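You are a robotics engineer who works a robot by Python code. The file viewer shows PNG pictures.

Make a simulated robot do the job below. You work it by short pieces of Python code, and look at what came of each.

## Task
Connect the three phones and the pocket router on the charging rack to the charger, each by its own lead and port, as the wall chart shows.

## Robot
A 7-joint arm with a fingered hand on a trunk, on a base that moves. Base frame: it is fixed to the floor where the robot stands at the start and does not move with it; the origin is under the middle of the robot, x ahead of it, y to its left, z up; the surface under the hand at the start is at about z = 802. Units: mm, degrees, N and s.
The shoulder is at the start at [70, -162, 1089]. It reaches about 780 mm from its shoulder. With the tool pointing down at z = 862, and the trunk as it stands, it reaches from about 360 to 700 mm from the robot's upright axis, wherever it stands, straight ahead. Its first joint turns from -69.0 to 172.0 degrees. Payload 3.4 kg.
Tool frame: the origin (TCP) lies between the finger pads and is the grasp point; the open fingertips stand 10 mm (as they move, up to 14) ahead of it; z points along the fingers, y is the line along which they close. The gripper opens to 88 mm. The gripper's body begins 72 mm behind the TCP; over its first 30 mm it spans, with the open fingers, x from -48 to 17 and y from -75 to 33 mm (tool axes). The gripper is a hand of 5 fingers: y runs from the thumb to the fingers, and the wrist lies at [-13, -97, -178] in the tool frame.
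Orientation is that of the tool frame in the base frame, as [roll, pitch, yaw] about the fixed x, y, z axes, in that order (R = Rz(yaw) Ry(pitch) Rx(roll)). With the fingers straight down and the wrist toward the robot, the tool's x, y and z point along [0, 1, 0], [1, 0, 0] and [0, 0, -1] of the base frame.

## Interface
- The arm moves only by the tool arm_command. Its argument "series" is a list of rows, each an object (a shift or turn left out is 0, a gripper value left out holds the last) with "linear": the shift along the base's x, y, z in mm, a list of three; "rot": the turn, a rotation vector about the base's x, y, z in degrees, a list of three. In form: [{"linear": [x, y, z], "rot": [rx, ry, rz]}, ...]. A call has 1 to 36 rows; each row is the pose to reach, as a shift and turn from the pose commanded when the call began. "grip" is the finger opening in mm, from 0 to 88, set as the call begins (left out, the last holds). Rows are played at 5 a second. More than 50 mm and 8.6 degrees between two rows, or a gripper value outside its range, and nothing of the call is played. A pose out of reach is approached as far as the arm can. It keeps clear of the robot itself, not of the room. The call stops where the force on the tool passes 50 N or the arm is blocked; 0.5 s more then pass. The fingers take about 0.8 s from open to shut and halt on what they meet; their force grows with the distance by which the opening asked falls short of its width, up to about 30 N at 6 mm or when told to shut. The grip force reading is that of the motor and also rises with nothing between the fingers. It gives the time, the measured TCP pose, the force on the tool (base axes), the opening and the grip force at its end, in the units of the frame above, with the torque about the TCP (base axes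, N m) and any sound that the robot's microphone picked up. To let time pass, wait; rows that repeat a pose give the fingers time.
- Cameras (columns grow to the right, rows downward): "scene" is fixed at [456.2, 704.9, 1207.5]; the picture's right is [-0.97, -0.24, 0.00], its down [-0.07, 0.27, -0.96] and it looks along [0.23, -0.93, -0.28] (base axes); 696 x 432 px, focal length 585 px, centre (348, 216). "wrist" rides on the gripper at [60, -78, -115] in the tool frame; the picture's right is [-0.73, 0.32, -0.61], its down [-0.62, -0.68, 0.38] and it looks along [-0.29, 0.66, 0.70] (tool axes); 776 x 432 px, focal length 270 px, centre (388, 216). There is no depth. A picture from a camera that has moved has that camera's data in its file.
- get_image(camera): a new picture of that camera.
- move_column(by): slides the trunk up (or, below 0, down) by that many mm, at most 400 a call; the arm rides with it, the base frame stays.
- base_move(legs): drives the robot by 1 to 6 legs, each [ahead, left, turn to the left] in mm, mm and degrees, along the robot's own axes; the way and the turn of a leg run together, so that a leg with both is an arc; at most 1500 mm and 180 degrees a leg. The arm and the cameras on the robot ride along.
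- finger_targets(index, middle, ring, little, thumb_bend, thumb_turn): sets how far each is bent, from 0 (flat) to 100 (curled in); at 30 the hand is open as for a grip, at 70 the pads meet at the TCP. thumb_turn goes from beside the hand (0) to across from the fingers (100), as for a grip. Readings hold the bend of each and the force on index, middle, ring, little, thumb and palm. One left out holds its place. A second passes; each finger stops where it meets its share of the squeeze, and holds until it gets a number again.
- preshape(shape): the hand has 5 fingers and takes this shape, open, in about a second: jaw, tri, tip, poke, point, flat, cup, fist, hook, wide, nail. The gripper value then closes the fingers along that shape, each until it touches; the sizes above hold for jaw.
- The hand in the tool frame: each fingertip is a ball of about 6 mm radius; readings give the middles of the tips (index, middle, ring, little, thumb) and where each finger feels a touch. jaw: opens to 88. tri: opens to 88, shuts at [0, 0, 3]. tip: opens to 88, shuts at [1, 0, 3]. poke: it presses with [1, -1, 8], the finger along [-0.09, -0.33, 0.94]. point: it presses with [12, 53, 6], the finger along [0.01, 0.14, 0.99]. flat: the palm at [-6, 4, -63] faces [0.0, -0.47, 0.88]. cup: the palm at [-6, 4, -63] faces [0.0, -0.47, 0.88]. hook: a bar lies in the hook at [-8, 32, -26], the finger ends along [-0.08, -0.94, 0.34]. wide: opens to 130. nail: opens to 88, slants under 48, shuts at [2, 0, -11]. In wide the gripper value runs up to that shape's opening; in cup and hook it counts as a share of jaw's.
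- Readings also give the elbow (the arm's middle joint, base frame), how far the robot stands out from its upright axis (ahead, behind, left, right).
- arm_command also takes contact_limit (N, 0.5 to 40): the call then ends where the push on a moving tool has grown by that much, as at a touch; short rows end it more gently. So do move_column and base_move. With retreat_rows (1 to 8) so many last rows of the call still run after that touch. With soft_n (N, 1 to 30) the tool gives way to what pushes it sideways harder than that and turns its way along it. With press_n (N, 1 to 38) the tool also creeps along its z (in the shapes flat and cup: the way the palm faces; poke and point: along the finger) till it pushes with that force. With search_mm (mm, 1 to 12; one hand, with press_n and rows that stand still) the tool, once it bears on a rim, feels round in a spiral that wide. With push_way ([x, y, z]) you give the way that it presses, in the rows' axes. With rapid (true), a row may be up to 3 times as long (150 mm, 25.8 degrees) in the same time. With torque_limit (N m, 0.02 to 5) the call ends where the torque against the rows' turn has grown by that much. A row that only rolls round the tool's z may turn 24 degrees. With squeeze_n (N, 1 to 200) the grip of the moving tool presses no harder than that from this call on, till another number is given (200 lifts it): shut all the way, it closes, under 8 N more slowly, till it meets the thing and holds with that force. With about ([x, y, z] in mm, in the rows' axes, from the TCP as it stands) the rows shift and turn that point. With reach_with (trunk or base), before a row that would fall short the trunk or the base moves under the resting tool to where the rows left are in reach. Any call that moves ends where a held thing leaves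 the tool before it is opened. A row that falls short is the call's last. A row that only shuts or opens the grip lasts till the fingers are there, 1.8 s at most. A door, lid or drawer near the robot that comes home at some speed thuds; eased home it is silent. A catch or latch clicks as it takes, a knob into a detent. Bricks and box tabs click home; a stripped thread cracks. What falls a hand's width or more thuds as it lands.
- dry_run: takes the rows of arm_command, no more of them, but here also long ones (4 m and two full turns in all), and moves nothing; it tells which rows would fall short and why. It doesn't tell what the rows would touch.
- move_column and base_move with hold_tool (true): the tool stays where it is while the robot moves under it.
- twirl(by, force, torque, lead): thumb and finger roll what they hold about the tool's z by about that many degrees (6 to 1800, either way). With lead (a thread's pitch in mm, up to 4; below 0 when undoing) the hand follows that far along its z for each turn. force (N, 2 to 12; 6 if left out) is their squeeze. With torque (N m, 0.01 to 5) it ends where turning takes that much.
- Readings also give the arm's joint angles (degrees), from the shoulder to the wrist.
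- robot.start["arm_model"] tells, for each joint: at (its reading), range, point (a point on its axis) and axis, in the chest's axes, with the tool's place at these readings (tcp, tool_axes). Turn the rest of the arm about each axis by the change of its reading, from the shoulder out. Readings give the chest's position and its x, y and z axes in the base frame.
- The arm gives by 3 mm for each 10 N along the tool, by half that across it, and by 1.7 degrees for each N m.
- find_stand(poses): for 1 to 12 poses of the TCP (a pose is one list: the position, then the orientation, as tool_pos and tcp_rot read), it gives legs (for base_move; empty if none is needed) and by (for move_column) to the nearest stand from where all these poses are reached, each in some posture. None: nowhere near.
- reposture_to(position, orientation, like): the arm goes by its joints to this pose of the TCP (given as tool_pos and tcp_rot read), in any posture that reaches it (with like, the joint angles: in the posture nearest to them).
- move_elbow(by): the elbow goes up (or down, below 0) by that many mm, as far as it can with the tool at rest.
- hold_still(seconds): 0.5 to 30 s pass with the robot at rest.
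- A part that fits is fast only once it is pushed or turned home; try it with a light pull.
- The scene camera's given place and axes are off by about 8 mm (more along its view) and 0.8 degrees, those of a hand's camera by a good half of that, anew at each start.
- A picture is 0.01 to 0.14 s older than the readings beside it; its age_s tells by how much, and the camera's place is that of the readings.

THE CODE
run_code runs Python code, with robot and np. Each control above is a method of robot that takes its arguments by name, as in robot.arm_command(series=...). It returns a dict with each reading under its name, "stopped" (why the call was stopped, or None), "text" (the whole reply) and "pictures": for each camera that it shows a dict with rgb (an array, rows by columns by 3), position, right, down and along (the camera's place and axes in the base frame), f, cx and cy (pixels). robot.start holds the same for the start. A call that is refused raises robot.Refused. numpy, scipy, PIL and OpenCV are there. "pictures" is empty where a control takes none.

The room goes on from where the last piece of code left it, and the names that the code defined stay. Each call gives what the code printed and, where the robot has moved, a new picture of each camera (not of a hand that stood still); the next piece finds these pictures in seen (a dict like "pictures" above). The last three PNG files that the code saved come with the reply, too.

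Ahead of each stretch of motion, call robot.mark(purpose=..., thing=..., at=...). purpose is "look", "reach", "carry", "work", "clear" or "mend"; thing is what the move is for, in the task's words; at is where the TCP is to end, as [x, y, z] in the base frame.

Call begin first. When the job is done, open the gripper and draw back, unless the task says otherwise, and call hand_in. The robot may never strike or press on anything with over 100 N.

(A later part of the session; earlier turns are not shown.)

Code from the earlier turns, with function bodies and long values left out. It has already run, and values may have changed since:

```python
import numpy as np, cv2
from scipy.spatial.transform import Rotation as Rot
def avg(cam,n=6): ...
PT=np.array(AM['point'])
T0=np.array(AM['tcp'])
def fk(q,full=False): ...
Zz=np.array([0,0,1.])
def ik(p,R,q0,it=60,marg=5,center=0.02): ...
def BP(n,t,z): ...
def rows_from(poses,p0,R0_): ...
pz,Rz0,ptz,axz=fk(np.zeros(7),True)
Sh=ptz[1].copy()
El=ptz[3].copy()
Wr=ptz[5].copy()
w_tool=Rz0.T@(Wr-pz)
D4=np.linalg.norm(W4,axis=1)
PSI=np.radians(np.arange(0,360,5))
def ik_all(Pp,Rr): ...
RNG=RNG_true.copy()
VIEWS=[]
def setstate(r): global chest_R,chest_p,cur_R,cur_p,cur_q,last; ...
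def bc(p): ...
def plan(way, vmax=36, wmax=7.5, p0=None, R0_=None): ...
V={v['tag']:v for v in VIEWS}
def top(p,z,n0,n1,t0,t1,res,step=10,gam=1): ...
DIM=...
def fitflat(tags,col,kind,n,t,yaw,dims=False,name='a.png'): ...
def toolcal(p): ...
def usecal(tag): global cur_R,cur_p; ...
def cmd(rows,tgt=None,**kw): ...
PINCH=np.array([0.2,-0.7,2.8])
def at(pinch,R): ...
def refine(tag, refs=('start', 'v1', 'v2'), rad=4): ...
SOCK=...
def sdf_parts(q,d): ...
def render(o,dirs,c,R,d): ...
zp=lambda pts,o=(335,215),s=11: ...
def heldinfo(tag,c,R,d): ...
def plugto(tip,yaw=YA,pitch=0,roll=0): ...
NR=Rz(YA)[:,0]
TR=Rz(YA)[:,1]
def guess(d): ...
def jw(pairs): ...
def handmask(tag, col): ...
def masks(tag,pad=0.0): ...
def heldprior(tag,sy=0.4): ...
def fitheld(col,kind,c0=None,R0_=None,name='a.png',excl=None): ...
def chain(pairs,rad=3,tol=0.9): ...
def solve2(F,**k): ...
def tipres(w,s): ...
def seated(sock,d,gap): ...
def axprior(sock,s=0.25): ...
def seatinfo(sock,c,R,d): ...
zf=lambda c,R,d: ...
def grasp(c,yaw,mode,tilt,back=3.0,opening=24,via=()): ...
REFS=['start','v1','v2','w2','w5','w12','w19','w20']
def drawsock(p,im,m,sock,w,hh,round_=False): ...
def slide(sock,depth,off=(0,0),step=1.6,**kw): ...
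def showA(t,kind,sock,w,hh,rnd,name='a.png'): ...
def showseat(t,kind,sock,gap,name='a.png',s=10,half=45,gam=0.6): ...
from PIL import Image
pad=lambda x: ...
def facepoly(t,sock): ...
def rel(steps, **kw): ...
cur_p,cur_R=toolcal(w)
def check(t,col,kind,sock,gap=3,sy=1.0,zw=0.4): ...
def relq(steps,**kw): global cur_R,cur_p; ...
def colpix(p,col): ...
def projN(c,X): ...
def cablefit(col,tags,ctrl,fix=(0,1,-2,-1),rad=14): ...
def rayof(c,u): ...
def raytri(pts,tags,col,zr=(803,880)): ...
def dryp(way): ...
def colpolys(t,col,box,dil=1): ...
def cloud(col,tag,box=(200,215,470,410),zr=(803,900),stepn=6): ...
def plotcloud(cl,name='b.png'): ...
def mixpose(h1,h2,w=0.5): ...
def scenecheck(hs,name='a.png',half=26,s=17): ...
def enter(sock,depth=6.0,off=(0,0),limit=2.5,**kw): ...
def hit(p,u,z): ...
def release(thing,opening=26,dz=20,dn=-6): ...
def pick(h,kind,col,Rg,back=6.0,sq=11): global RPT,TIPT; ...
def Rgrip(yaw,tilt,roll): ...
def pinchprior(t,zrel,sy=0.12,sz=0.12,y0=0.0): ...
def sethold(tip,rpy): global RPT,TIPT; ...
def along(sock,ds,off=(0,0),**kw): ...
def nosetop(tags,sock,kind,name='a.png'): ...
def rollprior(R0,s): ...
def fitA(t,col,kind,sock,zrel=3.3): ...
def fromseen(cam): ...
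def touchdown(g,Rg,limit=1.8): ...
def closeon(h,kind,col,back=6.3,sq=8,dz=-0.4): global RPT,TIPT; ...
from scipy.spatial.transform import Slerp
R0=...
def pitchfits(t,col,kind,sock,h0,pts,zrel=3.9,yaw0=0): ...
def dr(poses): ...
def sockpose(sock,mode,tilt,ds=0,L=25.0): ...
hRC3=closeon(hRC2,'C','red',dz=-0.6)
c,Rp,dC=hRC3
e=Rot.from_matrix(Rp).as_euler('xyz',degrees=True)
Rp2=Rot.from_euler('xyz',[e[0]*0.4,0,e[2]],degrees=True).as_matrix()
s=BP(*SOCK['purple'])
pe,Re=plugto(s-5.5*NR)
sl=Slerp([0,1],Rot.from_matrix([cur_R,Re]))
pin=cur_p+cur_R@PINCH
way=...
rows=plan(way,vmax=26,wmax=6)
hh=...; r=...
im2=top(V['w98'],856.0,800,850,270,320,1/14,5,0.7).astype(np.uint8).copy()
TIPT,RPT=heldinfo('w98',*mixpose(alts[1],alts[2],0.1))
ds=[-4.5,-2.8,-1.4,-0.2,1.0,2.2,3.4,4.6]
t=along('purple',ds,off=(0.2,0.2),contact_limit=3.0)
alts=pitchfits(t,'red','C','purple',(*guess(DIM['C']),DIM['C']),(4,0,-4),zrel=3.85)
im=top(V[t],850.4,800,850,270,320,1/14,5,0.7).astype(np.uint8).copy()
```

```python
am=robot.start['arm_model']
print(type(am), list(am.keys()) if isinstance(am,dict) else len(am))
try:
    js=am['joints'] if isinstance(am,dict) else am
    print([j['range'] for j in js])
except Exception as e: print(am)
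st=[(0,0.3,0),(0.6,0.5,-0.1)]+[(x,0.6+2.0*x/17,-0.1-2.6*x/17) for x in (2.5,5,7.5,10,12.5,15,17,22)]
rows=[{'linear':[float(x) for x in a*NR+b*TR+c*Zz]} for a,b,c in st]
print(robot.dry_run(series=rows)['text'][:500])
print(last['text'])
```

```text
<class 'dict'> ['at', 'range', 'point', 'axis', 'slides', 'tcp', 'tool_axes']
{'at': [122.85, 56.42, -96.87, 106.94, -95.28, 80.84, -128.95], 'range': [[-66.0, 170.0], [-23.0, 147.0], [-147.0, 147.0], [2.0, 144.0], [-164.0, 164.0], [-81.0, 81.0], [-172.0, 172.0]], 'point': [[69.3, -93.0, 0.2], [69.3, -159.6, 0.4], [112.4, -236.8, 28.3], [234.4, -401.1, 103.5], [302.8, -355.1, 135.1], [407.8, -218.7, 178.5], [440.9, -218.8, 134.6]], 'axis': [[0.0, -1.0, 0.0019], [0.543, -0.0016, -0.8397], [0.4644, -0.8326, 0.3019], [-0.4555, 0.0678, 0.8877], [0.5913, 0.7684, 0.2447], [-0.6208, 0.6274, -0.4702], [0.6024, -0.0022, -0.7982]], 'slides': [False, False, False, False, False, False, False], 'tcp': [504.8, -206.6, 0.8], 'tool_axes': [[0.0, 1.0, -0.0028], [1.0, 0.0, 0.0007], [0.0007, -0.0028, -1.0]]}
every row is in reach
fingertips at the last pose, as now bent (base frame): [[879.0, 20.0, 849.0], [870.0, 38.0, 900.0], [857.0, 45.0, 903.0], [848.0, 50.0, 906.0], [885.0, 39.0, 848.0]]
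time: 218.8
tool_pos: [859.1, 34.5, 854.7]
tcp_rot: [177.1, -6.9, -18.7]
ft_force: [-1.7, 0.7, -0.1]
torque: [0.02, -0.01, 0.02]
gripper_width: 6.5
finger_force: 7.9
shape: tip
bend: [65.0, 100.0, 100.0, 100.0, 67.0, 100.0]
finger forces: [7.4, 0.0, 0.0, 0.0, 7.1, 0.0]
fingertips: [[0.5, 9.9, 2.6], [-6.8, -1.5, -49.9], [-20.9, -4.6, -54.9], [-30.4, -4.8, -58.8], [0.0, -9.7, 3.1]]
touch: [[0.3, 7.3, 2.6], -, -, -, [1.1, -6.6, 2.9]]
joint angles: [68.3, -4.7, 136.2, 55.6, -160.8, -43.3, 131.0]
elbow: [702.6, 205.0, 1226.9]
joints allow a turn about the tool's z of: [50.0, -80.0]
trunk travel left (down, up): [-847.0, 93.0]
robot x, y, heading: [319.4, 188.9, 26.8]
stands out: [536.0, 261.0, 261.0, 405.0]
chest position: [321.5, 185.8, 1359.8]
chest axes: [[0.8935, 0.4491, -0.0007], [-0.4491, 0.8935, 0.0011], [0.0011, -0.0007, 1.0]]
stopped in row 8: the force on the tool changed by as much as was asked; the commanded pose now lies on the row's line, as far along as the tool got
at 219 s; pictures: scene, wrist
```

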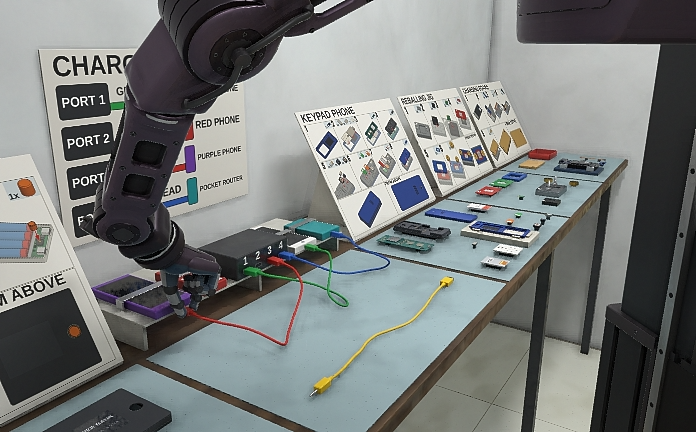

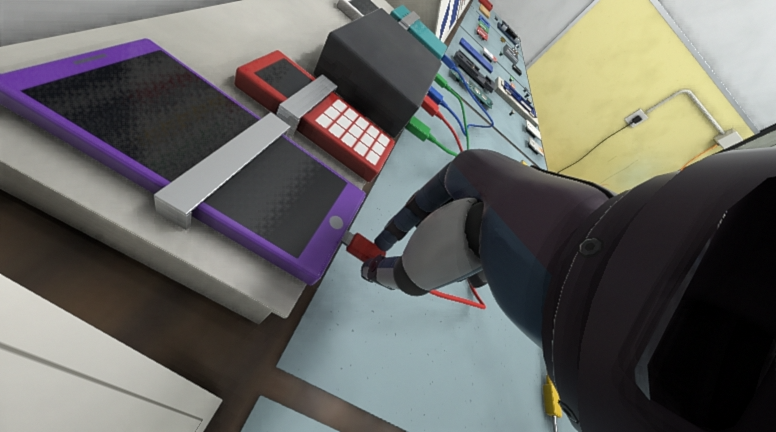

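```python
st=[(0.4,0.2,0),(1.0,0.4,-0.1)]+[(x,0.4+2.3*x/17,-0.1-2.6*x/17) for x in (2.8,5,7.5,10,12.5,15,17)]
t,r=relq(st,grip=0,squeeze_n=27,contact_limit=17)
refine(t,tuple(REFS));usecal(t)
im=top(V[t],853,795,850,270,320,1/14,5,0.7).astype(np.uint8).copy()
Image.fromarray(im).save('b.png')
showseat(t,'C','purple',0)
```

```text
w100 bench [820.6 297.7 853.3] F [-8.3 -1.5  0.9] T [-0.06 -0.02 -0.07] w 6.8 ff 26.9 [23.1, 0.0, 0.1, 0.1, 21.5, 0.0] stop None t 221.0 q [  66   -2  134   48 -160  -48  131]
    fingertips: [[0.5, 9.9, 2.6], [-8.2, -2.0, -50.0], [-20.9, -4.6, -54.9], [-30.4, -4.8, -58.8], [-1.2, -5.1, 1.1]]
    touch: [[0.8, 9.1, 2.8], -, -, -, [-1.0, -2.7, 1.1]]
    joints allow a turn about the tool's z of: [20.0, -80.0]
    heard: snap
w100 57 specks [0.58 0.55 1.09] [-0.01  0.05  0.02]
at 221 s; pictures: scene, wrist, b.png, a.png
```

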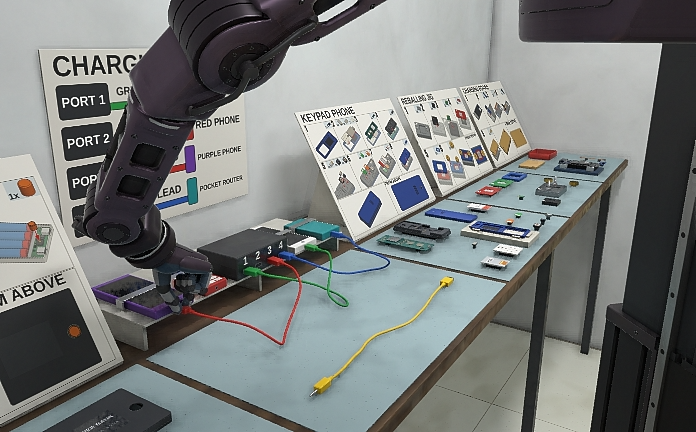

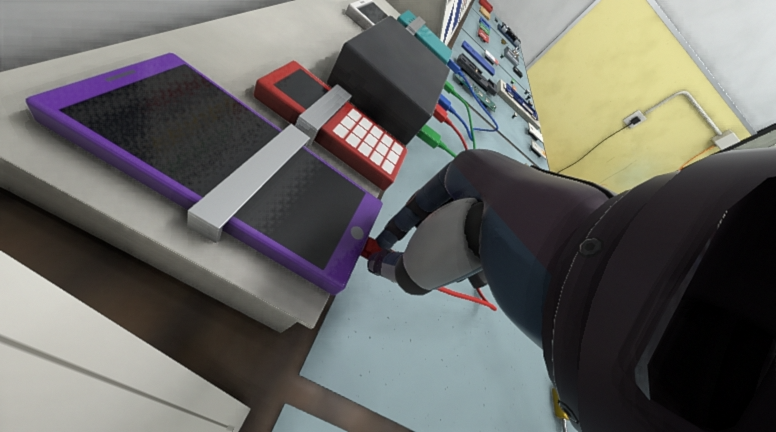

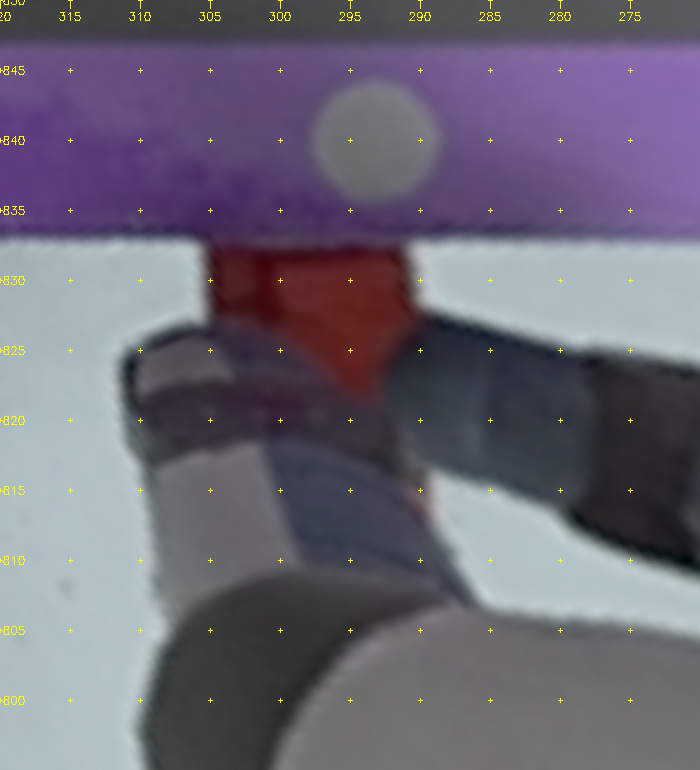

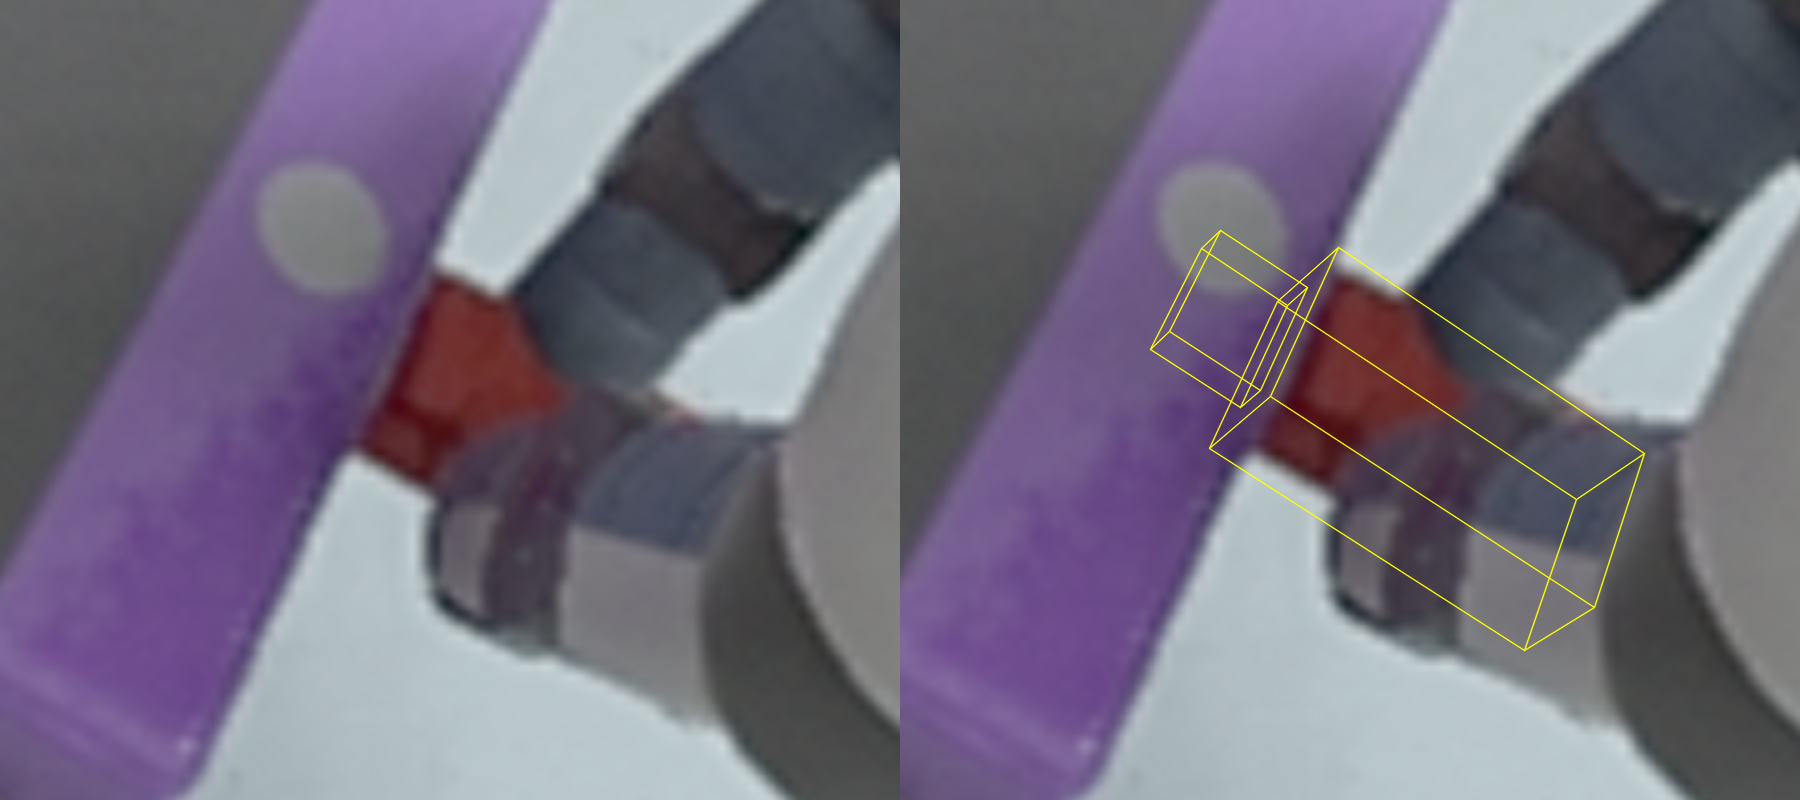

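```python
t,r=relq([(-3,-0.4,0.2),(-6,-0.9,0.5),(-7.6,-1.1,0.6),(-8.4,-1.2,0.6)])
refine(t,tuple(REFS));usecal(t)
im=top(V[t],853,795,850,270,320,1/14,5,0.7).astype(np.uint8).copy()
Image.fromarray(im).save('b.png')
V['sc']=avg('scene',10);V['sc']['tag']='sc'
im=top(V['sc'],806,540,860,-200,360,1/3,20,0.8).astype(np.uint8).copy()
Image.fromarray(im).save('c.png')
hYA=fitflat(['sc'],'yellow','A',587,-97,-108)
```

```text
w101 bench [816.9 297.3 854.5] F [ 2.2  3.5 -0.6] T [-0.04 -0.02  0.1 ] w 6.1 ff 26.8 [22.9, 0.0, 0.0, 0.0, 25.2, 0.0] stop None t 222.8 q [  67   -3  136   52 -162  -45  132]
    fingertips: [[1.2, 7.4, 2.7], [-8.2, -2.0, -50.0], [-20.9, -4.6, -54.9], [-30.4, -4.8, -58.8], [3.1, -6.3, 0.8]]
    touch: [[1.1, 8.4, 2.3], -, -, -, [2.3, -3.8, 2.4]]
    joints allow a turn about the tool's z of: [30.0, -80.0]
w101 40 specks [0.54 0.8  0.03] [ 0.04 -0.07  0.02]
yellow A [ 585.69  -93.88 -107.36]
at 223 s; pictures: scene, wrist, b.png, c.png, a.png
```

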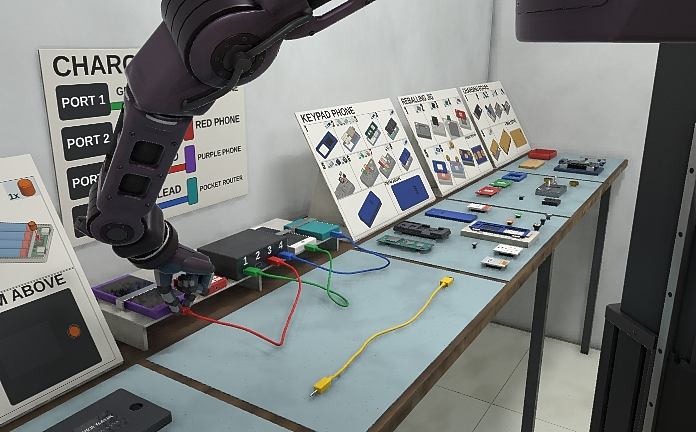

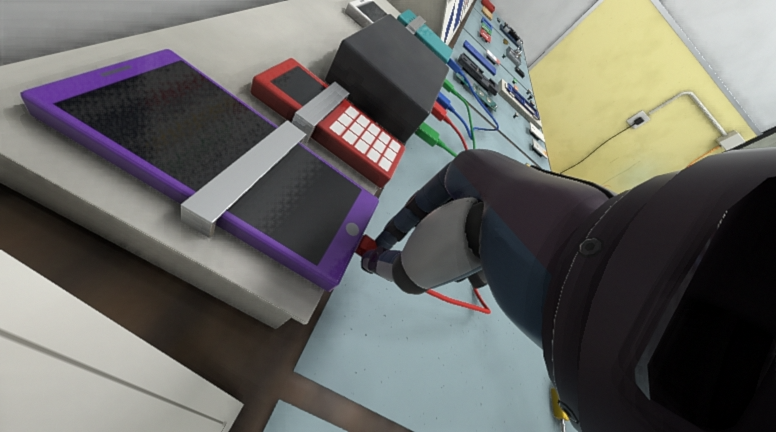

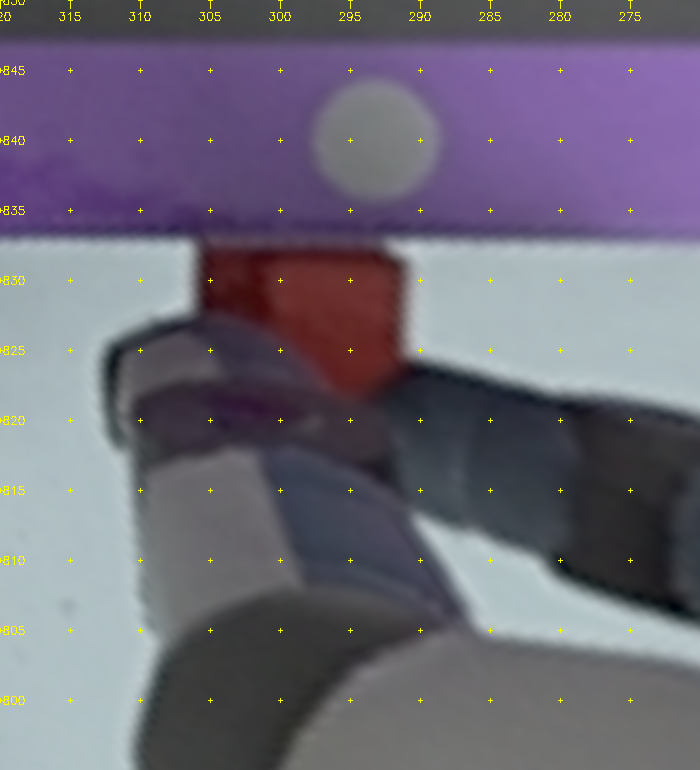

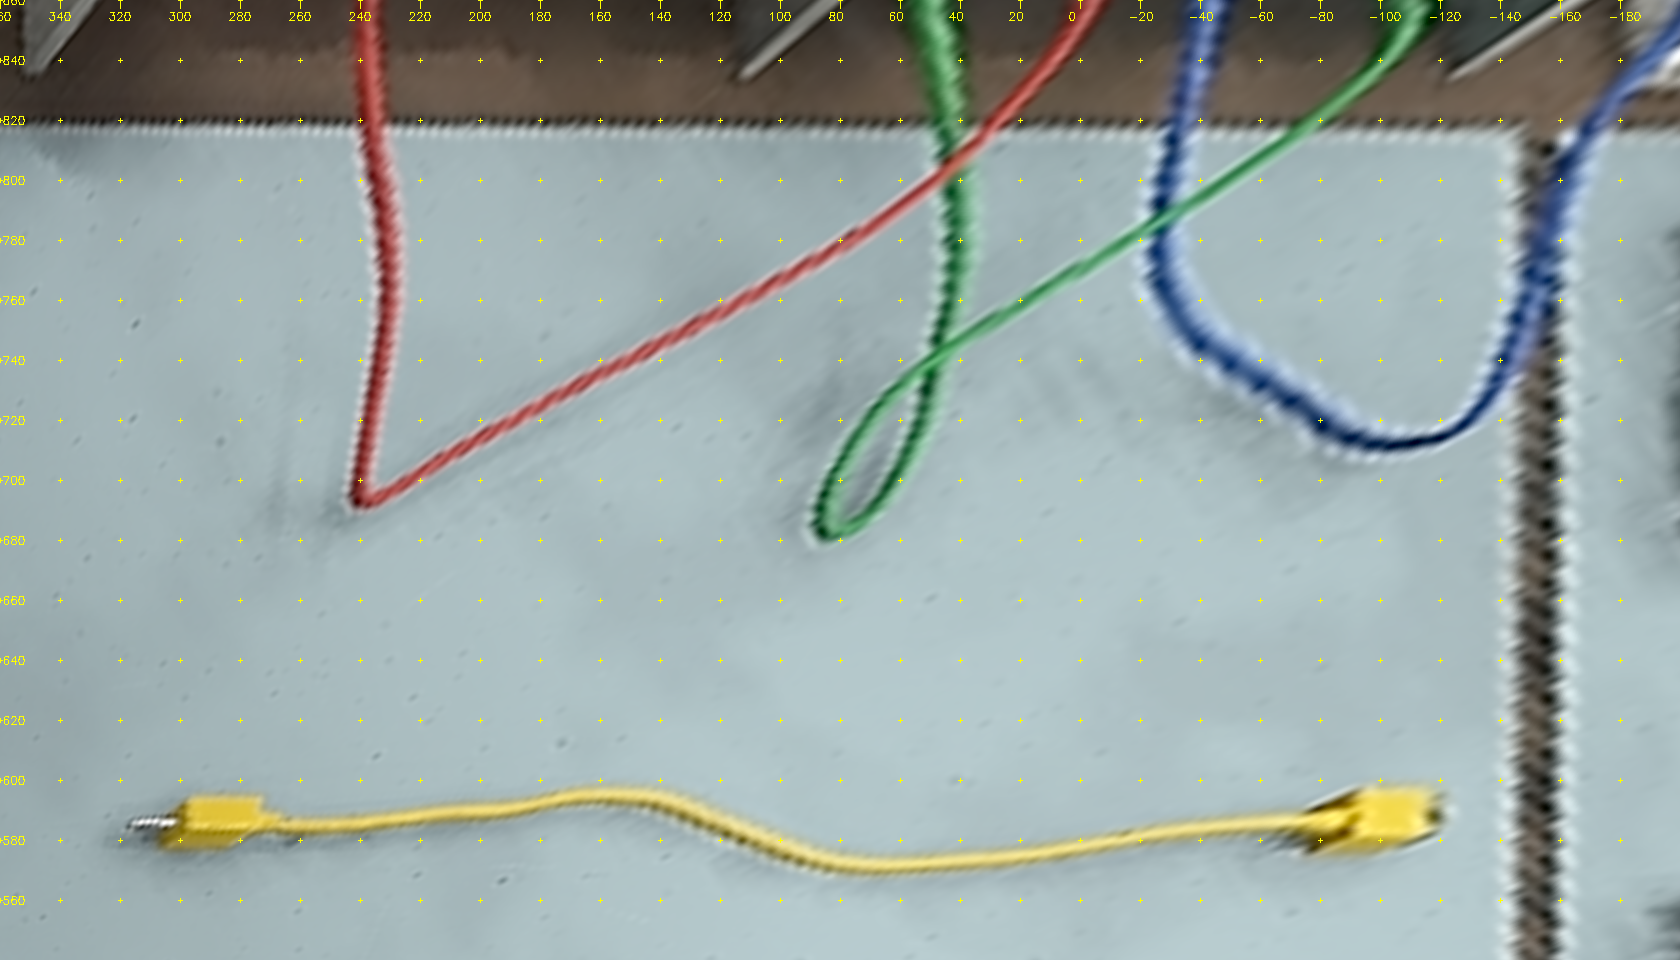

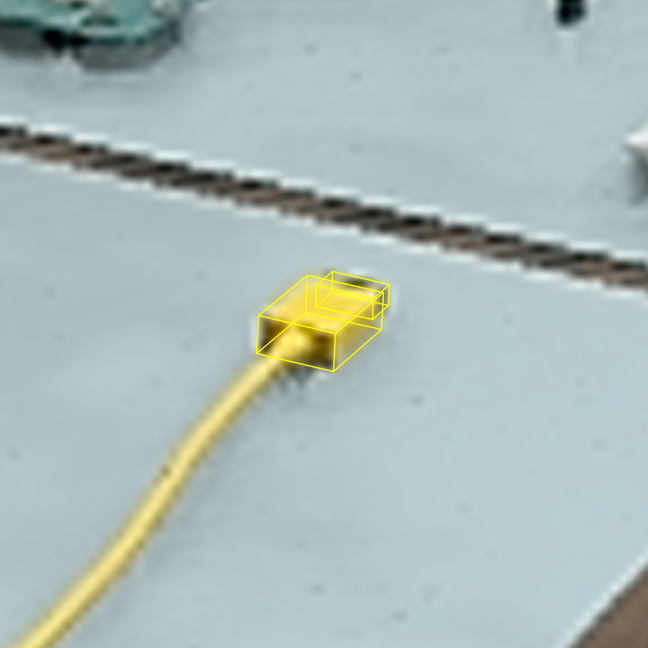

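```python
DIM['P']=dict(DIM['B']);DIM['P'].update(W=11.0,H=8.5,l=10.0,w=3.5,h=3.5)
hYP=fitflat(['sc'],'yellow','P',587,288,72,dims=True)
usecal('w101')
pin=cur_p+cur_R@PINCH
c,Rp,_=hYP;yw=Rot.from_matrix(Rp).as_euler('xyz',degrees=True)[2]
for tilt in (7,12):
    Rg=Rgrip(yw,tilt,-1.5);g=c-6.3*Rp[:,0];g[2]=810.5
    sl=Slerp([0,1],Rot.from_matrix([cur_R,Rg]))
    way=[at(pin+24*Zz-5*NR,cur_R),at(BP(770,298,895),sl(0.15).as_matrix()),at(BP(650,290,885),sl(0.75).as_matrix()),at(g+45*Zz+4*NR,Rg),at(g+22*Zz,Rg),at(g,Rg)]
    rows=plan(way,vmax=32,wmax=7);print(len(rows))
    print(robot.dry_run(series=rows)['text'][:900])
```

```text
yellow P [584.1  291.26  70.24  24.64   9.73  10.35]
17
would fall short: row 8, 9, 10, 11, 12, 13, 14, 15, 16, 17 (row 8: joint 2, 3 at its end (1 is at the shoulder); short by 7.0 mm and 3.0 degrees; another posture of the arm reaches the last pose; with reach_with the robot looks for a place from which the rows are in reach)
fingertips at the last pose, as now bent (base frame): [[650.0, 89.0, 809.0], [634.0, 78.0, 860.0], [627.0, 66.0, 864.0], [623.0, 57.0, 866.0], [637.0, 95.0, 811.0]]
17
would fall short: row 8, 9, 10, 11, 12, 13, 14, 15, 16, 17 (row 8: joint 2, 3 at its end (1 is at the shoulder); short by 5.0 mm and 3.0 degrees; another posture of the arm reaches the last pose; with reach_with the robot looks for a place from which the rows are in reach)
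fingertips at the last pose, as now bent (base frame): [[650.0, 89.0, 809.0], [632.0, 74.0, 859.0], [626.0, 62.0, 861.0], [621.0, 52.0, 863.0], [637.0, 95.0, 811.0]]
at 223 s; pictures: scene, wrist, a.png
```

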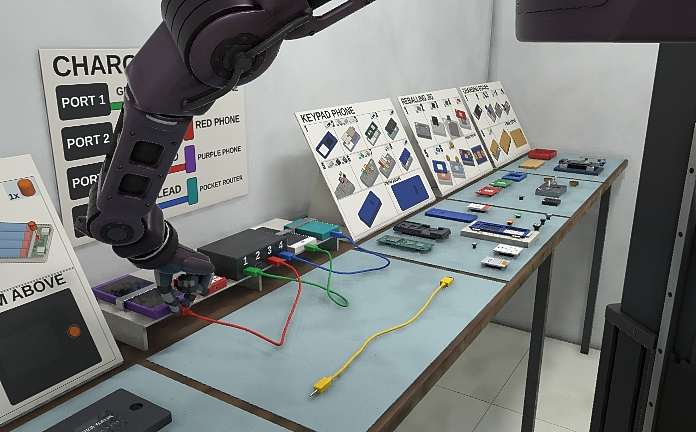

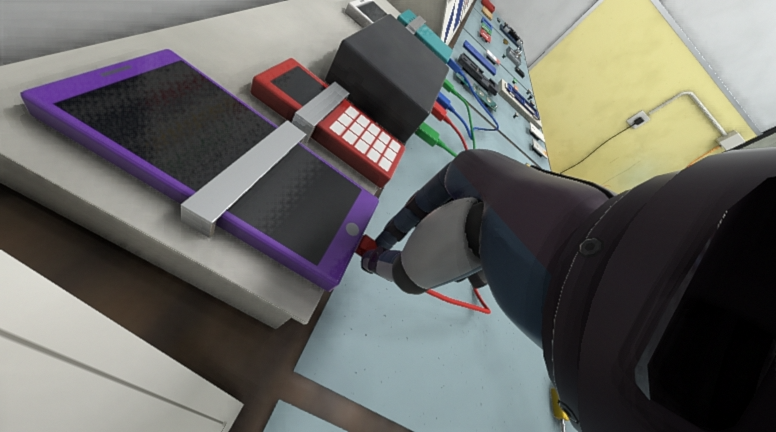

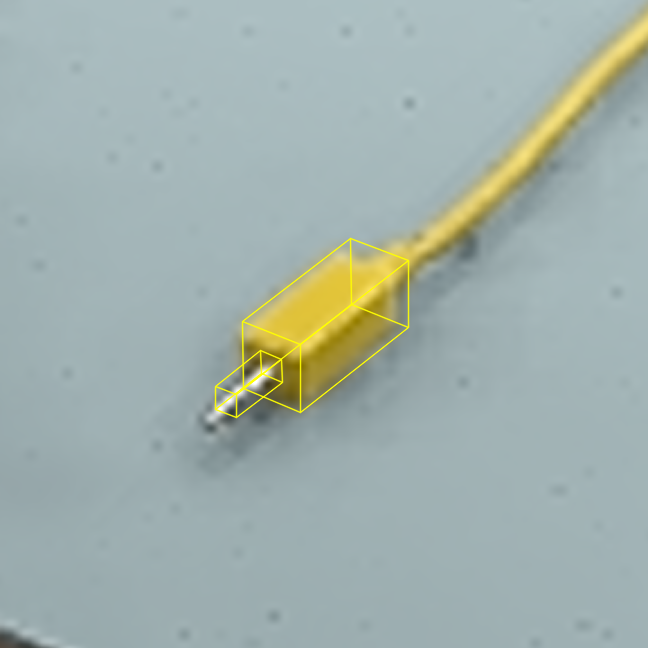

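```python
def gpose(h,tilt,dz=0,back=6.3):
    c,Rp,_=h;yw=Rot.from_matrix(Rp).as_euler('xyz',degrees=True)[2];Rg=Rgrip(yw,tilt,-1.5);g=c-back*Rp[:,0];g[2]=810.5+dz;return at(g,Rg)
def P_(n,t,z,yaw,tilt):return at(BP(n,t,z),Rgrip(yaw,tilt,0))
def drs(poses):
    # chain long rows so that each turn is taken the short way
    r=robot.dry_run(series=rows_from(poses,cur_p,cur_R));print('  ',r['text'].split('fingertips')[0][:700].replace('\n',' | '))
for ta,tb in((15,7),(15,12),(12,15)):
    seq=[P_(800,297,885,-18,7),P_(720,180,905,-45,10),P_(620,-30,890,-95,ta),gpose(hYA,ta,30),gpose(hYA,ta,-2),gpose(hYA,ta,30),P_(690,40,905,-60,ta),P_(770,115,890,-20,ta),sockpose('p2','A',ta,-5),sockpose('p2','A',ta,20),P_(805,119,890,-18,ta),
         P_(700,210,900,25,tb),gpose(hYP,tb,30),gpose(hYP,tb,-2),gpose(hYP,tb,30),P_(690,250,895,25,tb),P_(770,218,875,-15,tb),sockpose('redph','A',tb,-5),sockpose('redph','A',tb,22)]
    print(ta,tb)
    try:drs(seq)
    except Exception as e:print(e)
```

```text
15 7
   would fall short: row 12, 13, 14, 15, 16 (row 12: the arm would meet the robot's body; short by 53.0 mm and 17.0 degrees; another posture of the arm reaches the last pose; with reach_with the robot looks for a place from which the rows are in reach) | 
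15 12
   would fall short: row 12, 13, 14, 15, 16 (row 12: the arm would meet the robot's body; short by 58.0 mm and 18.0 degrees; another posture of the arm reaches the last pose; with reach_with the robot looks for a place from which the rows are in reach) | 
12 15
   would fall short: row 12, 13, 14, 15, 16 (row 12: the arm would meet the robot's body; short by 62.0 mm and 19.0 degrees; another posture of the arm reaches the last pose; with reach_with the robot looks for a place from which the rows are in reach) |
at 223 s; pictures: scene, wrist
```

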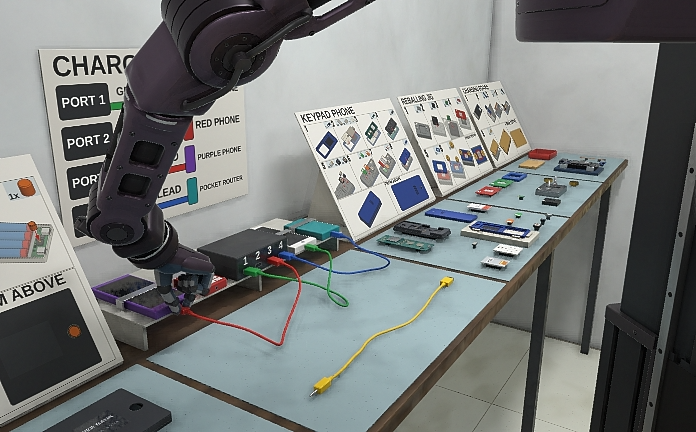

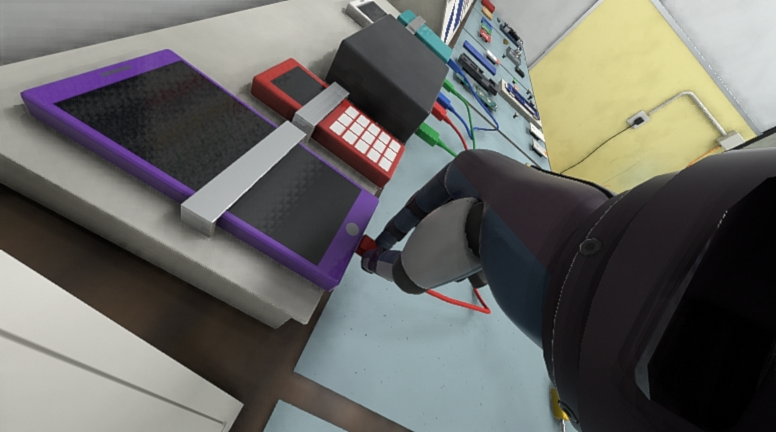

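```python
print(np.shape(R0),np.shape(T0),RNG)
print(fk(cur_q)[0], chest_R.T@(cur_p-chest_p))
```

```text
(3, 3) (3,) [[ -66.  170.]
 [ -15.  147.]
 [-147.  147.]
 [   2.  144.]
 [-164.  164.]
 [ -81.   81.]
 [-172.  172.]]
[ 420.19 -382.18 -505.3 ] [ 421.61 -381.6  -506.38]
at 223 s; pictures: none, as the robot has not moved
```

```python
R0=np.array(am['tool_axes']).T
print(np.degrees(Rot.from_matrix((chest_R@fk(cur_q)[1])@cur_R.T).as_rotvec()))
def postures(pose,dzc=0,step=1):
    p,R=pose;a=chest_R.T@(p-chest_p-dzc*Zz);b=chest_R.T@R
    Q,m=ik_all(a[None],b[None]);out=[]
    for q,mm in zip(Q[0],m[0]):
        if mm>2:
            pts=fk(q,True)[2];el=chest_p+dzc*Zz+chest_R@pts[3];out.append((mm,q,bc(el)))
    return out
print(len(PSI))
for nm,pose in (('now+up',P_(800,297,885,-18,7)),('barrel7',gpose(hYP,7)),('barrel15',gpose(hYP,15)),('redph7',sockpose('redph','A',7,10)),('redph15',sockpose('redph','A',15,10)),('yA',gpose(hYA,15)),('p2',sockpose('p2','A',15,10))):
    o=postures(pose);print(nm,len(o))
    o=[x for x in o if x[1][5]<0]
    for mm,q,el in o[::max(1,len(o)//9)]:print('    ',round(mm),q.round().astype(int),el.round().astype(int))
print('chest',bc(chest_p),'shoulder',bc(chest_p+chest_R@PT[1]))
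```

```text
[-0.12 -0.08  0.07]
72
Traceback (most recent call last):
  File "code184", line 13, in <module>
    o=postures(pose);print(nm,len(o))
  File "code184", line 6, in postures
    Q,m=ik_all(a[None],b[None]);out=[]
        ~~~~~~^^^^^^^^^^^^^^^^^
  File "code12", line 22, in ik_all
    q4=np.interp(-d,-D4[i0:],q4s[i0:]);far=D4.max()-d
                     ~~^^^^^
TypeError: only integer scalar arrays can be converted to a scalar index
at 223 s; pictures: none, as the robot has not moved
```

```python
i0=int(np.argmax(D4))
print(np.shape(Sh),np.shape(El),np.shape(Wr),np.shape(w_tool),np.shape(Rz0),np.shape(axz))
for nm,pose in (('now+up',P_(800,297,885,-18,7)),('barrel7',gpose(hYP,7)),('barrel15',gpose(hYP,15)),('redph7',sockpose('redph','A',7,10)),('redph15',sockpose('redph','A',15,10)),('yA',gpose(hYA,15)),('p2',sockpose('p2','A',15,10))):
    o=postures(pose);print(nm,len(o))
    o=[x for x in o if x[1][5]<0]
    if o:print('   chk',np.linalg.norm(chest_p+chest_R@fk(o[0][1])[0]-pose[0]).round(1))
    for mm,q,el in o[::max(1,len(o)//9)]:print('    ',round(mm),q.round().astype(int),el.round().astype(int))
print('chest',bc(chest_p),'shoulder',bc(chest_p+chest_R@PT[1]))
```

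```text
(3,) (3,) (3,) (3,) (3, 3) (7, 3)
now+up 11
   chk 0.1
     3 [  72  -12  129   71 -142  -37  114] [ 588  440 1250]
     5 [  74  -10  134   71 -149  -36  119] [ 597  437 1259]
     7 [  76   -8  138   71 -157  -34  124] [ 605  433 1267]
barrel7 50
   chk 0.2
     3 [  1  50 -75 107 -23 -78 135] [ 571   62 1141]
     6 [ -9  47 -60 107 -26 -75 127] [ 540   45 1133]
     8 [-14  45 -54 107 -27 -73 123] [ 523   38 1129]
     10 [-18  42 -48 107 -29 -71 119] [ 506   33 1126]
     12 [-21  40 -42 107 -30 -69 115] [ 489   30 1122]
     15 [-24  37 -37 107 -31 -66 111] [ 471   28 1118]
     19 [-29  31 -27 107 -32 -62 103] [ 435   28 1112]
     24 [-32  24 -19 107 -33 -57  95] [ 399   36 1106]
     29 [-35  17 -12 107 -33 -52  86] [ 365   49 1101]
     24 [-36   9  -5 107 -32 -48  76] [ 334   68 1097]
     17 [-36   2   2 107 -30 -43  66] [ 307   92 1095]
     9 [-35  -6   9 107 -27 -39  54] [ 284  120 1094]
     2 [-34 -13  16 107 -21 -36  42] [ 266  152 1094]
barrel15 54
   chk 0.2
     3 [  18   52 -101  106  -25  -78  157] [ 612   89 1158]
     9 [  0  52 -77 106 -30 -72 146] [ 573   52 1149]
     6 [164 133 125 106 -34 -65 134] [ 526   27 1140]
     18 [-20  45 -48 106 -34 -63 130] [ 509   21 1136]
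     4 [153 140 143 106 -36 -58 122] [ 474   15 1130]
     28 [-32  33 -27 106 -36 -53 114] [ 439   14 1123]
     30 [-36  23 -15 106 -35 -46 100] [ 386   25 1114]
     27 [-38  12  -4 106 -31 -39  84] [ 338   50 1107]
     16 [-38   1   6 106 -22 -33  64] [ 298   86 1101]
     5 [-36 -10  16 106 -10 -29  40] [ 269  132 1098]
redph7 49
   chk 0.1
     3 [  51   52 -100   67   60  -77  169] [ 685  163 1223]
     6 [ 28  -3  56  67 -63 -75  97] [ 529  318 1096]
     9 [ 32  -6  65  67 -70 -70  94] [ 533  337 1107]
     7 [ 37  -8  75  67 -78 -64  92] [ 540  355 1120]
     6 [ 42  -9  84  67 -85 -58  91] [ 549  370 1134]
     6 [ 47  -9  93  67 -93 -52  91] [ 560  382 1151]
     7 [  52   -8  103   67 -102  -47   92] [ 573  390 1168]
     9 [  57   -6  112   67 -112  -41   95] [ 588  395 1185]
     11 [  62   -4  121   67 -123  -36   99] [ 603  395 1202]
     14 [  66   -1  130   67 -137  -31  106] [ 618  392 1219]
     9 [  70    2  138   67 -154  -28  116] [ 634  385 1234]
redph15 52
   chk 0.1
     3 [ 18  -1  42  72 -52 -78 107] [ 503  282 1074]
     8 [ 22  -5  50  72 -59 -73 103] [ 503  306 1081]
     7 [ 26  -8  59  72 -65 -67 100] [ 506  329 1091]
     5 [ 31 -10  69  72 -72 -61  97] [ 512  350 1103]
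     3 [ 37 -12  78  72 -79 -55  95] [ 520  368 1118]
     2 [ 42 -13  88  72 -86 -49  94] [ 531  383 1134]
     3 [ 48 -12  97  72 -94 -42  94] [ 545  395 1152]
     4 [  53  -11  107   72 -103  -36   96] [ 560  403 1170]
     6 [  58   -9  116   72 -113  -30   99] [ 577  407 1188]
     8 [  63   -7  125   72 -127  -25  106] [ 594  406 1206]
     12 [  67   -3  134   72 -146  -20  118] [ 612  402 1223]
yA 52
   chk 0.1
     4 [   4   69  -89   57  123  -51 -168] [ 614   17 1227]
     7 [  -8   69  -68   57  112  -56 -165] [ 599    5 1225]
     8 [ -14   68  -59   57  108  -58 -164] [ 591   -1 1222]
     9 [ -18   66  -50   57  103  -60 -163] [ 583   -5 1220]
     9 [ -22   65  -42   57   98  -63 -163] [ 575  -10 1216]
     9 [ -25   63  -35   57   94  -66 -163] [ 567  -13 1213]
     9 [ -30   59  -22   57   85  -71 -163] [ 551  -18 1204]
     5 [ -32   55  -11   57   77  -76 -163] [ 534  -19 1193]
     4 [ 22  22 121  57 -75 -77 133] [ 574  177 1100]
     9 [ 26  24 128  57 -83 -72 132] [ 590  178 1110]
     12 [ 30  27 135  57 -92 -67 131] [ 605  177 1122]
     4 [  33   31  143   57 -100  -62  132] [ 619  173 1134]
p2 59
   chk 0.1
     3 [  8   8  43  78 -38 -78 101] [ 498  210 1064]
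     7 [ 12   4  50  78 -44 -74  96] [ 499  237 1066]
     12 [ 17   0  58  78 -50 -69  91] [ 503  263 1070]
     13 [ 22  -2  67  78 -55 -63  86] [ 511  288 1079]
     11 [ 27  -4  75  78 -61 -58  82] [ 521  311 1090]
     10 [ 33  -5  84  78 -66 -52  79] [ 534  330 1103]
     10 [ 39  -5  92  78 -71 -45  75] [ 549  346 1119]
     10 [ 45  -5 101  78 -76 -39  72] [ 566  358 1137]
     12 [ 50  -3 110  78 -82 -32  70] [ 584  366 1156]
     14 [ 55  -1 118  78 -88 -25  69] [ 602  369 1175]
     17 [ 60   2 126  78 -96 -19  70] [ 621  367 1195]
     13 [  65    6  134   78 -109  -12   75] [ 639  360 1214]
     5 [  69   10  142   78 -141   -6  100] [ 656  349 1232]
chest [ 250.43  275.61 1362.  ] shoulder [ 411.64  210.16 1362.07]
at 223 s; pictures: none, as the robot has not moved
```

```python
def jpath(q0,q1,N=12):
    for s_ in np.linspace(0,1,N+1):
        q=np.array(q0)*(1-s_)+np.array(q1)*s_;p,R,pts,_=fk(q,True);p=chest_p+chest_R@p;R=chest_R@R
        print(round(s_,2),'tcp',bc(p).round(),'cam',bc(p+R@np.array([60,-78,-115])).round(),'wr',bc(chest_p+chest_R@pts[5]).round(),'el',bc(chest_p+chest_R@pts[3]).round(),'rpy',Rot.from_matrix(R).as_euler('xyz',degrees=True).round())
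def qof(pose,qs):
    q,ok=ik(chest_R.T@(pose[0]-chest_p),chest_R.T@pose[1],qs,marg=1);return q,ok
q0,ok=qof(P_(795,297,900,-18,7),cur_q);print(q0.round(),ok)
for seed in([-29,31,-27,107,-32,-62,103],[-35,17,-12,107,-33,-52,86],[-36,5,0,107,-30,-45,70]):
    q1,ok=qof(gpose(hYP,10,70),seed);print(q1.round(),ok);jpath(q0,q1,8)
```

```text
[  80.   -8.  141.   76. -161.  -32.  124.] True
[-35.  36. -24. 125. -28. -69. 100.] True
0.0 tcp [794. 296. 903.] cam [ 840.  374. 1024.] wr [ 761.  393. 1078.] el [ 606.  439. 1285.] rpy [-180.   -7.  -18.]
0.12 tcp [795.  95. 946.] cam [ 852.  197. 1042.] wr [ 778.  253. 1072.] el [ 615.  396. 1220.] rpy [161. -17. -30.]
0.25 tcp [ 800.  -36. 1050.] cam [ 854.   86. 1122.] wr [ 786.  155. 1116.] el [ 610.  344. 1165.] rpy [144. -33. -31.]
0.38 tcp [ 828.  -78. 1168.] cam [ 859.   63. 1215.] wr [ 791.  121. 1176.] el [ 594.  287. 1124.] rpy [126. -48. -15.]
0.5 tcp [ 876.  -33. 1254.] cam [ 862.  116. 1273.] wr [ 790.  146. 1214.] el [ 570.  228. 1096.] rpy [105. -52.  16.]
0.62 tcp [ 917.   77. 1261.] cam [ 848.  212. 1264.] wr [ 769.  204. 1207.] el [ 540.  168. 1083.] rpy [100. -45.  43.]
0.75 tcp [ 907.  208. 1173.] cam [ 791.  303. 1189.] wr [ 711.  258. 1156.] el [ 507.  109. 1085.] rpy [115. -35.  57.]
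0.88 tcp [ 799.  294. 1018.] cam [ 675.  349. 1083.] wr [ 611.  275. 1091.] el [ 473.   51. 1103.] rpy [143. -23.  64.]
1.0 tcp [584. 284. 883.] cam [ 505.  326. 1005.] wr [ 482.  245. 1054.] el [ 444.   -1. 1137.] rpy [178. -10.  71.]
[-40.  21. -10. 125. -27. -60.  82.] True
0.0 tcp [794. 296. 903.] cam [ 840.  374. 1024.] wr [ 761.  393. 1078.] el [ 606.  439. 1285.] rpy [-180.   -7.  -18.]
0.12 tcp [783. 112. 928.] cam [ 841.  214. 1023.] wr [ 766.  265. 1059.] el [ 606.  403. 1216.] rpy [161. -13. -27.]
0.25 tcp [ 783.  -13. 1006.] cam [ 838.  108. 1077.] wr [ 765.  173. 1084.] el [ 593.  357. 1157.] rpy [146. -24. -28.]
0.38 tcp [ 807.  -64. 1099.] cam [ 842.   75. 1146.] wr [ 765.  132. 1127.] el [ 568.  304. 1111.] rpy [131. -35. -16.]
0.5 tcp [ 850.  -41. 1167.] cam [ 846.  108. 1192.] wr [ 761.  141. 1157.] el [ 534.  248. 1080.] rpy [118. -38.   6.]
0.62 tcp [ 887.   42. 1174.] cam [ 833.  183. 1188.] wr [ 740.  181. 1155.] el [ 494.  189. 1064.] rpy [115. -33.  28.]
0.75 tcp [ 877.  153. 1107.] cam [ 778.  264. 1133.] wr [ 689.  226. 1122.] el [ 451.  130. 1065.] rpy [125. -24.  45.]
0.88 tcp [781. 247. 988.] cam [ 666.  318. 1057.] wr [ 600.  251. 1078.] el [ 407.   72. 1084.] rpy [147. -16.  59.]
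1.0 tcp [584. 284. 883.] cam [ 505.  326. 1005.] wr [ 482.  245. 1054.] el [ 366.   19. 1122.] rpy [178. -10.  70.]
[-41.   8.  -0. 125. -24. -54.  66.] True
0.0 tcp [794. 296. 903.] cam [ 840.  374. 1024.] wr [ 761.  393. 1078.] el [ 606.  439. 1285.] rpy [-180.   -7.  -18.]
0.12 tcp [775. 128. 915.] cam [ 833.  230. 1011.] wr [ 757.  277. 1051.] el [ 599.  409. 1215.] rpy [163. -10. -25.]
0.25 tcp [771.  11. 975.] cam [ 826.  132. 1046.] wr [ 751.  191. 1065.] el [ 579.  369. 1155.] rpy [148. -18. -25.]
0.38 tcp [ 790.  -43. 1047.] cam [ 827.   94. 1098.] wr [ 745.  148. 1095.] el [ 548.  321. 1107.] rpy [136. -26. -15.]
0.5 tcp [ 826.  -33. 1100.] cam [ 827.  114. 1132.] wr [ 737.  148. 1118.] el [ 508.  269. 1073.] rpy [126. -28.   2.]
0.62 tcp [ 855.   31. 1105.] cam [ 811.  174. 1130.] wr [ 714.  176. 1119.] el [ 462.  214. 1056.] rpy [125. -24.  21.]
0.75 tcp [ 844.  127. 1052.] cam [ 757.  245. 1090.] wr [ 665.  212. 1097.] el [ 411.  159. 1056.] rpy [133. -16.  39.]
0.88 tcp [757. 222. 961.] cam [ 652.  302. 1035.] wr [ 586.  238. 1068.] el [ 360.  104. 1075.] rpy [152. -10.  56.]
1.0 tcp [584. 284. 883.] cam [ 505.  326. 1005.] wr [ 482.  245. 1054.] el [ 312.   54. 1114.] rpy [178. -10.  70.]
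at 223 s; pictures: none, as the robot has not moved
```

```python
usecal('w101')
pin=cur_p+cur_R@PINCH
up=at(pin+24*Zz-6*NR,cur_R)
robot.mark(purpose='clear',thing='red lead, small plug in the purple phone',at=[float(x) for x in up[0]])
a=at(pin+1.5*NR+0.8*TR,cur_R)
r=cmd(rows_from([a,a],cur_p,cur_R)+plan([at(pin+0.5*NR+0.8*TR+8*Zz,cur_R),up],vmax=12),up,grip=22)
t=VIEWS[-1]['tag'];refine(t,tuple(REFS));usecal(t)
showseat(t,'C','purple',0,name='b.png')
c,Rp,_=hYA;yw=Rot.from_matrix(Rp).as_euler('xyz',degrees=True)[2]
Rg=Rgrip(yw,15,-1.5);g=c-6.3*Rp[:,0];g[2]=810.5
sl=Slerp([0,1],Rot.from_matrix([cur_R,Rg]))
way=[at(BP(780,255,900),sl(0.08).as_matrix()),at(BP(710,120,905),sl(0.4).as_matrix()),at(BP(615,-45,882),sl(0.88).as_matrix()),at(g+42*Zz+2*TR,Rg),at(g+22*Zz,Rg)]
rows=plan(way,vmax=34,wmax=7);print(len(rows))
d=robot.dry_run(series=rows+rows_from([at(g-2*Zz,Rg)],cur_p,cur_R));print(d['text'][:400])
if d['text'].startswith('every row'):
    robot.mark(purpose='reach',thing='yellow lead, USB plug',at=[float(x) for x in at(g,Rg)[0]])
    r=cmd(rows,way[-1],grip=28)
    t=VIEWS[-1]['tag'];refine(t,tuple(REFS));usecal(t)
    hYA=fitflat([t],'yellow','A',586,-94,-107.4)
```

```text
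w102 err [-2.5 -0.9  0.1] [ 0.  -0.  -0.1] bench [809.1 297.4 878.4] F [-0.  -0.6  0.1] T [-0.02 -0.02 -0.01] w 24.7 ff 0.1 [0.0, 0.0, 0.1, 0.0, 0.0, 0.0] stop None t 224.5 q [  72   -6  137   62 -161  -41  129]
    fingertips: [[0.8, 17.4, 3.1], [-6.4, -3.8, -40.2], [-21.4, -5.9, -47.2], [-30.4, -7.5, -52.8], [1.5, -17.1, 1.4]]
    joints allow a turn about the tool's z of: [70.0, -80.0]
w102 58 specks [ 0.77 -0.35 -0.55] [-0.03 -0.02 -0.  ]
17
every row is in reach
fingertips at the last pose, as now bent (base frame): [[515.0, -258.0, 808.0], [541.0, -248.0, 847.0], [548.0, -234.0, 850.0], [552.0, -224.0, 852.0], [548.0, -269.0, 808.0]]
w103 err [ 1.7  0.2 -0.9] [ 0.1 -0.3 -0.3] bench [586.7 -86.5 834.3] F [0.7 0.2 0.8] T [-0.    0.01 -0.02] w 29.5 ff 0.1 [0.1, 0.0, 0.0, 0.1, 0.1, 0.0] stop None t 229.0 q [ 36  28 136  66 -94 -66 126]
    fingertips: [[0.2, 20.0, 2.7], [-6.4, -3.8, -40.2], [-21.4, -5.9, -47.2], [-30.4, -7.5, -52.8], [-0.4, -20.7, 1.9]]
    joints allow a turn about the tool's z of: [40.0, -120.0]
w103 104 specks [ 0.71 -0.05  0.62] [-0.01 -0.    0.06]
yellow A [ 583.54  -92.38 -101.95]
at 229 s; pictures: scene, wrist, b.png, a.png
```

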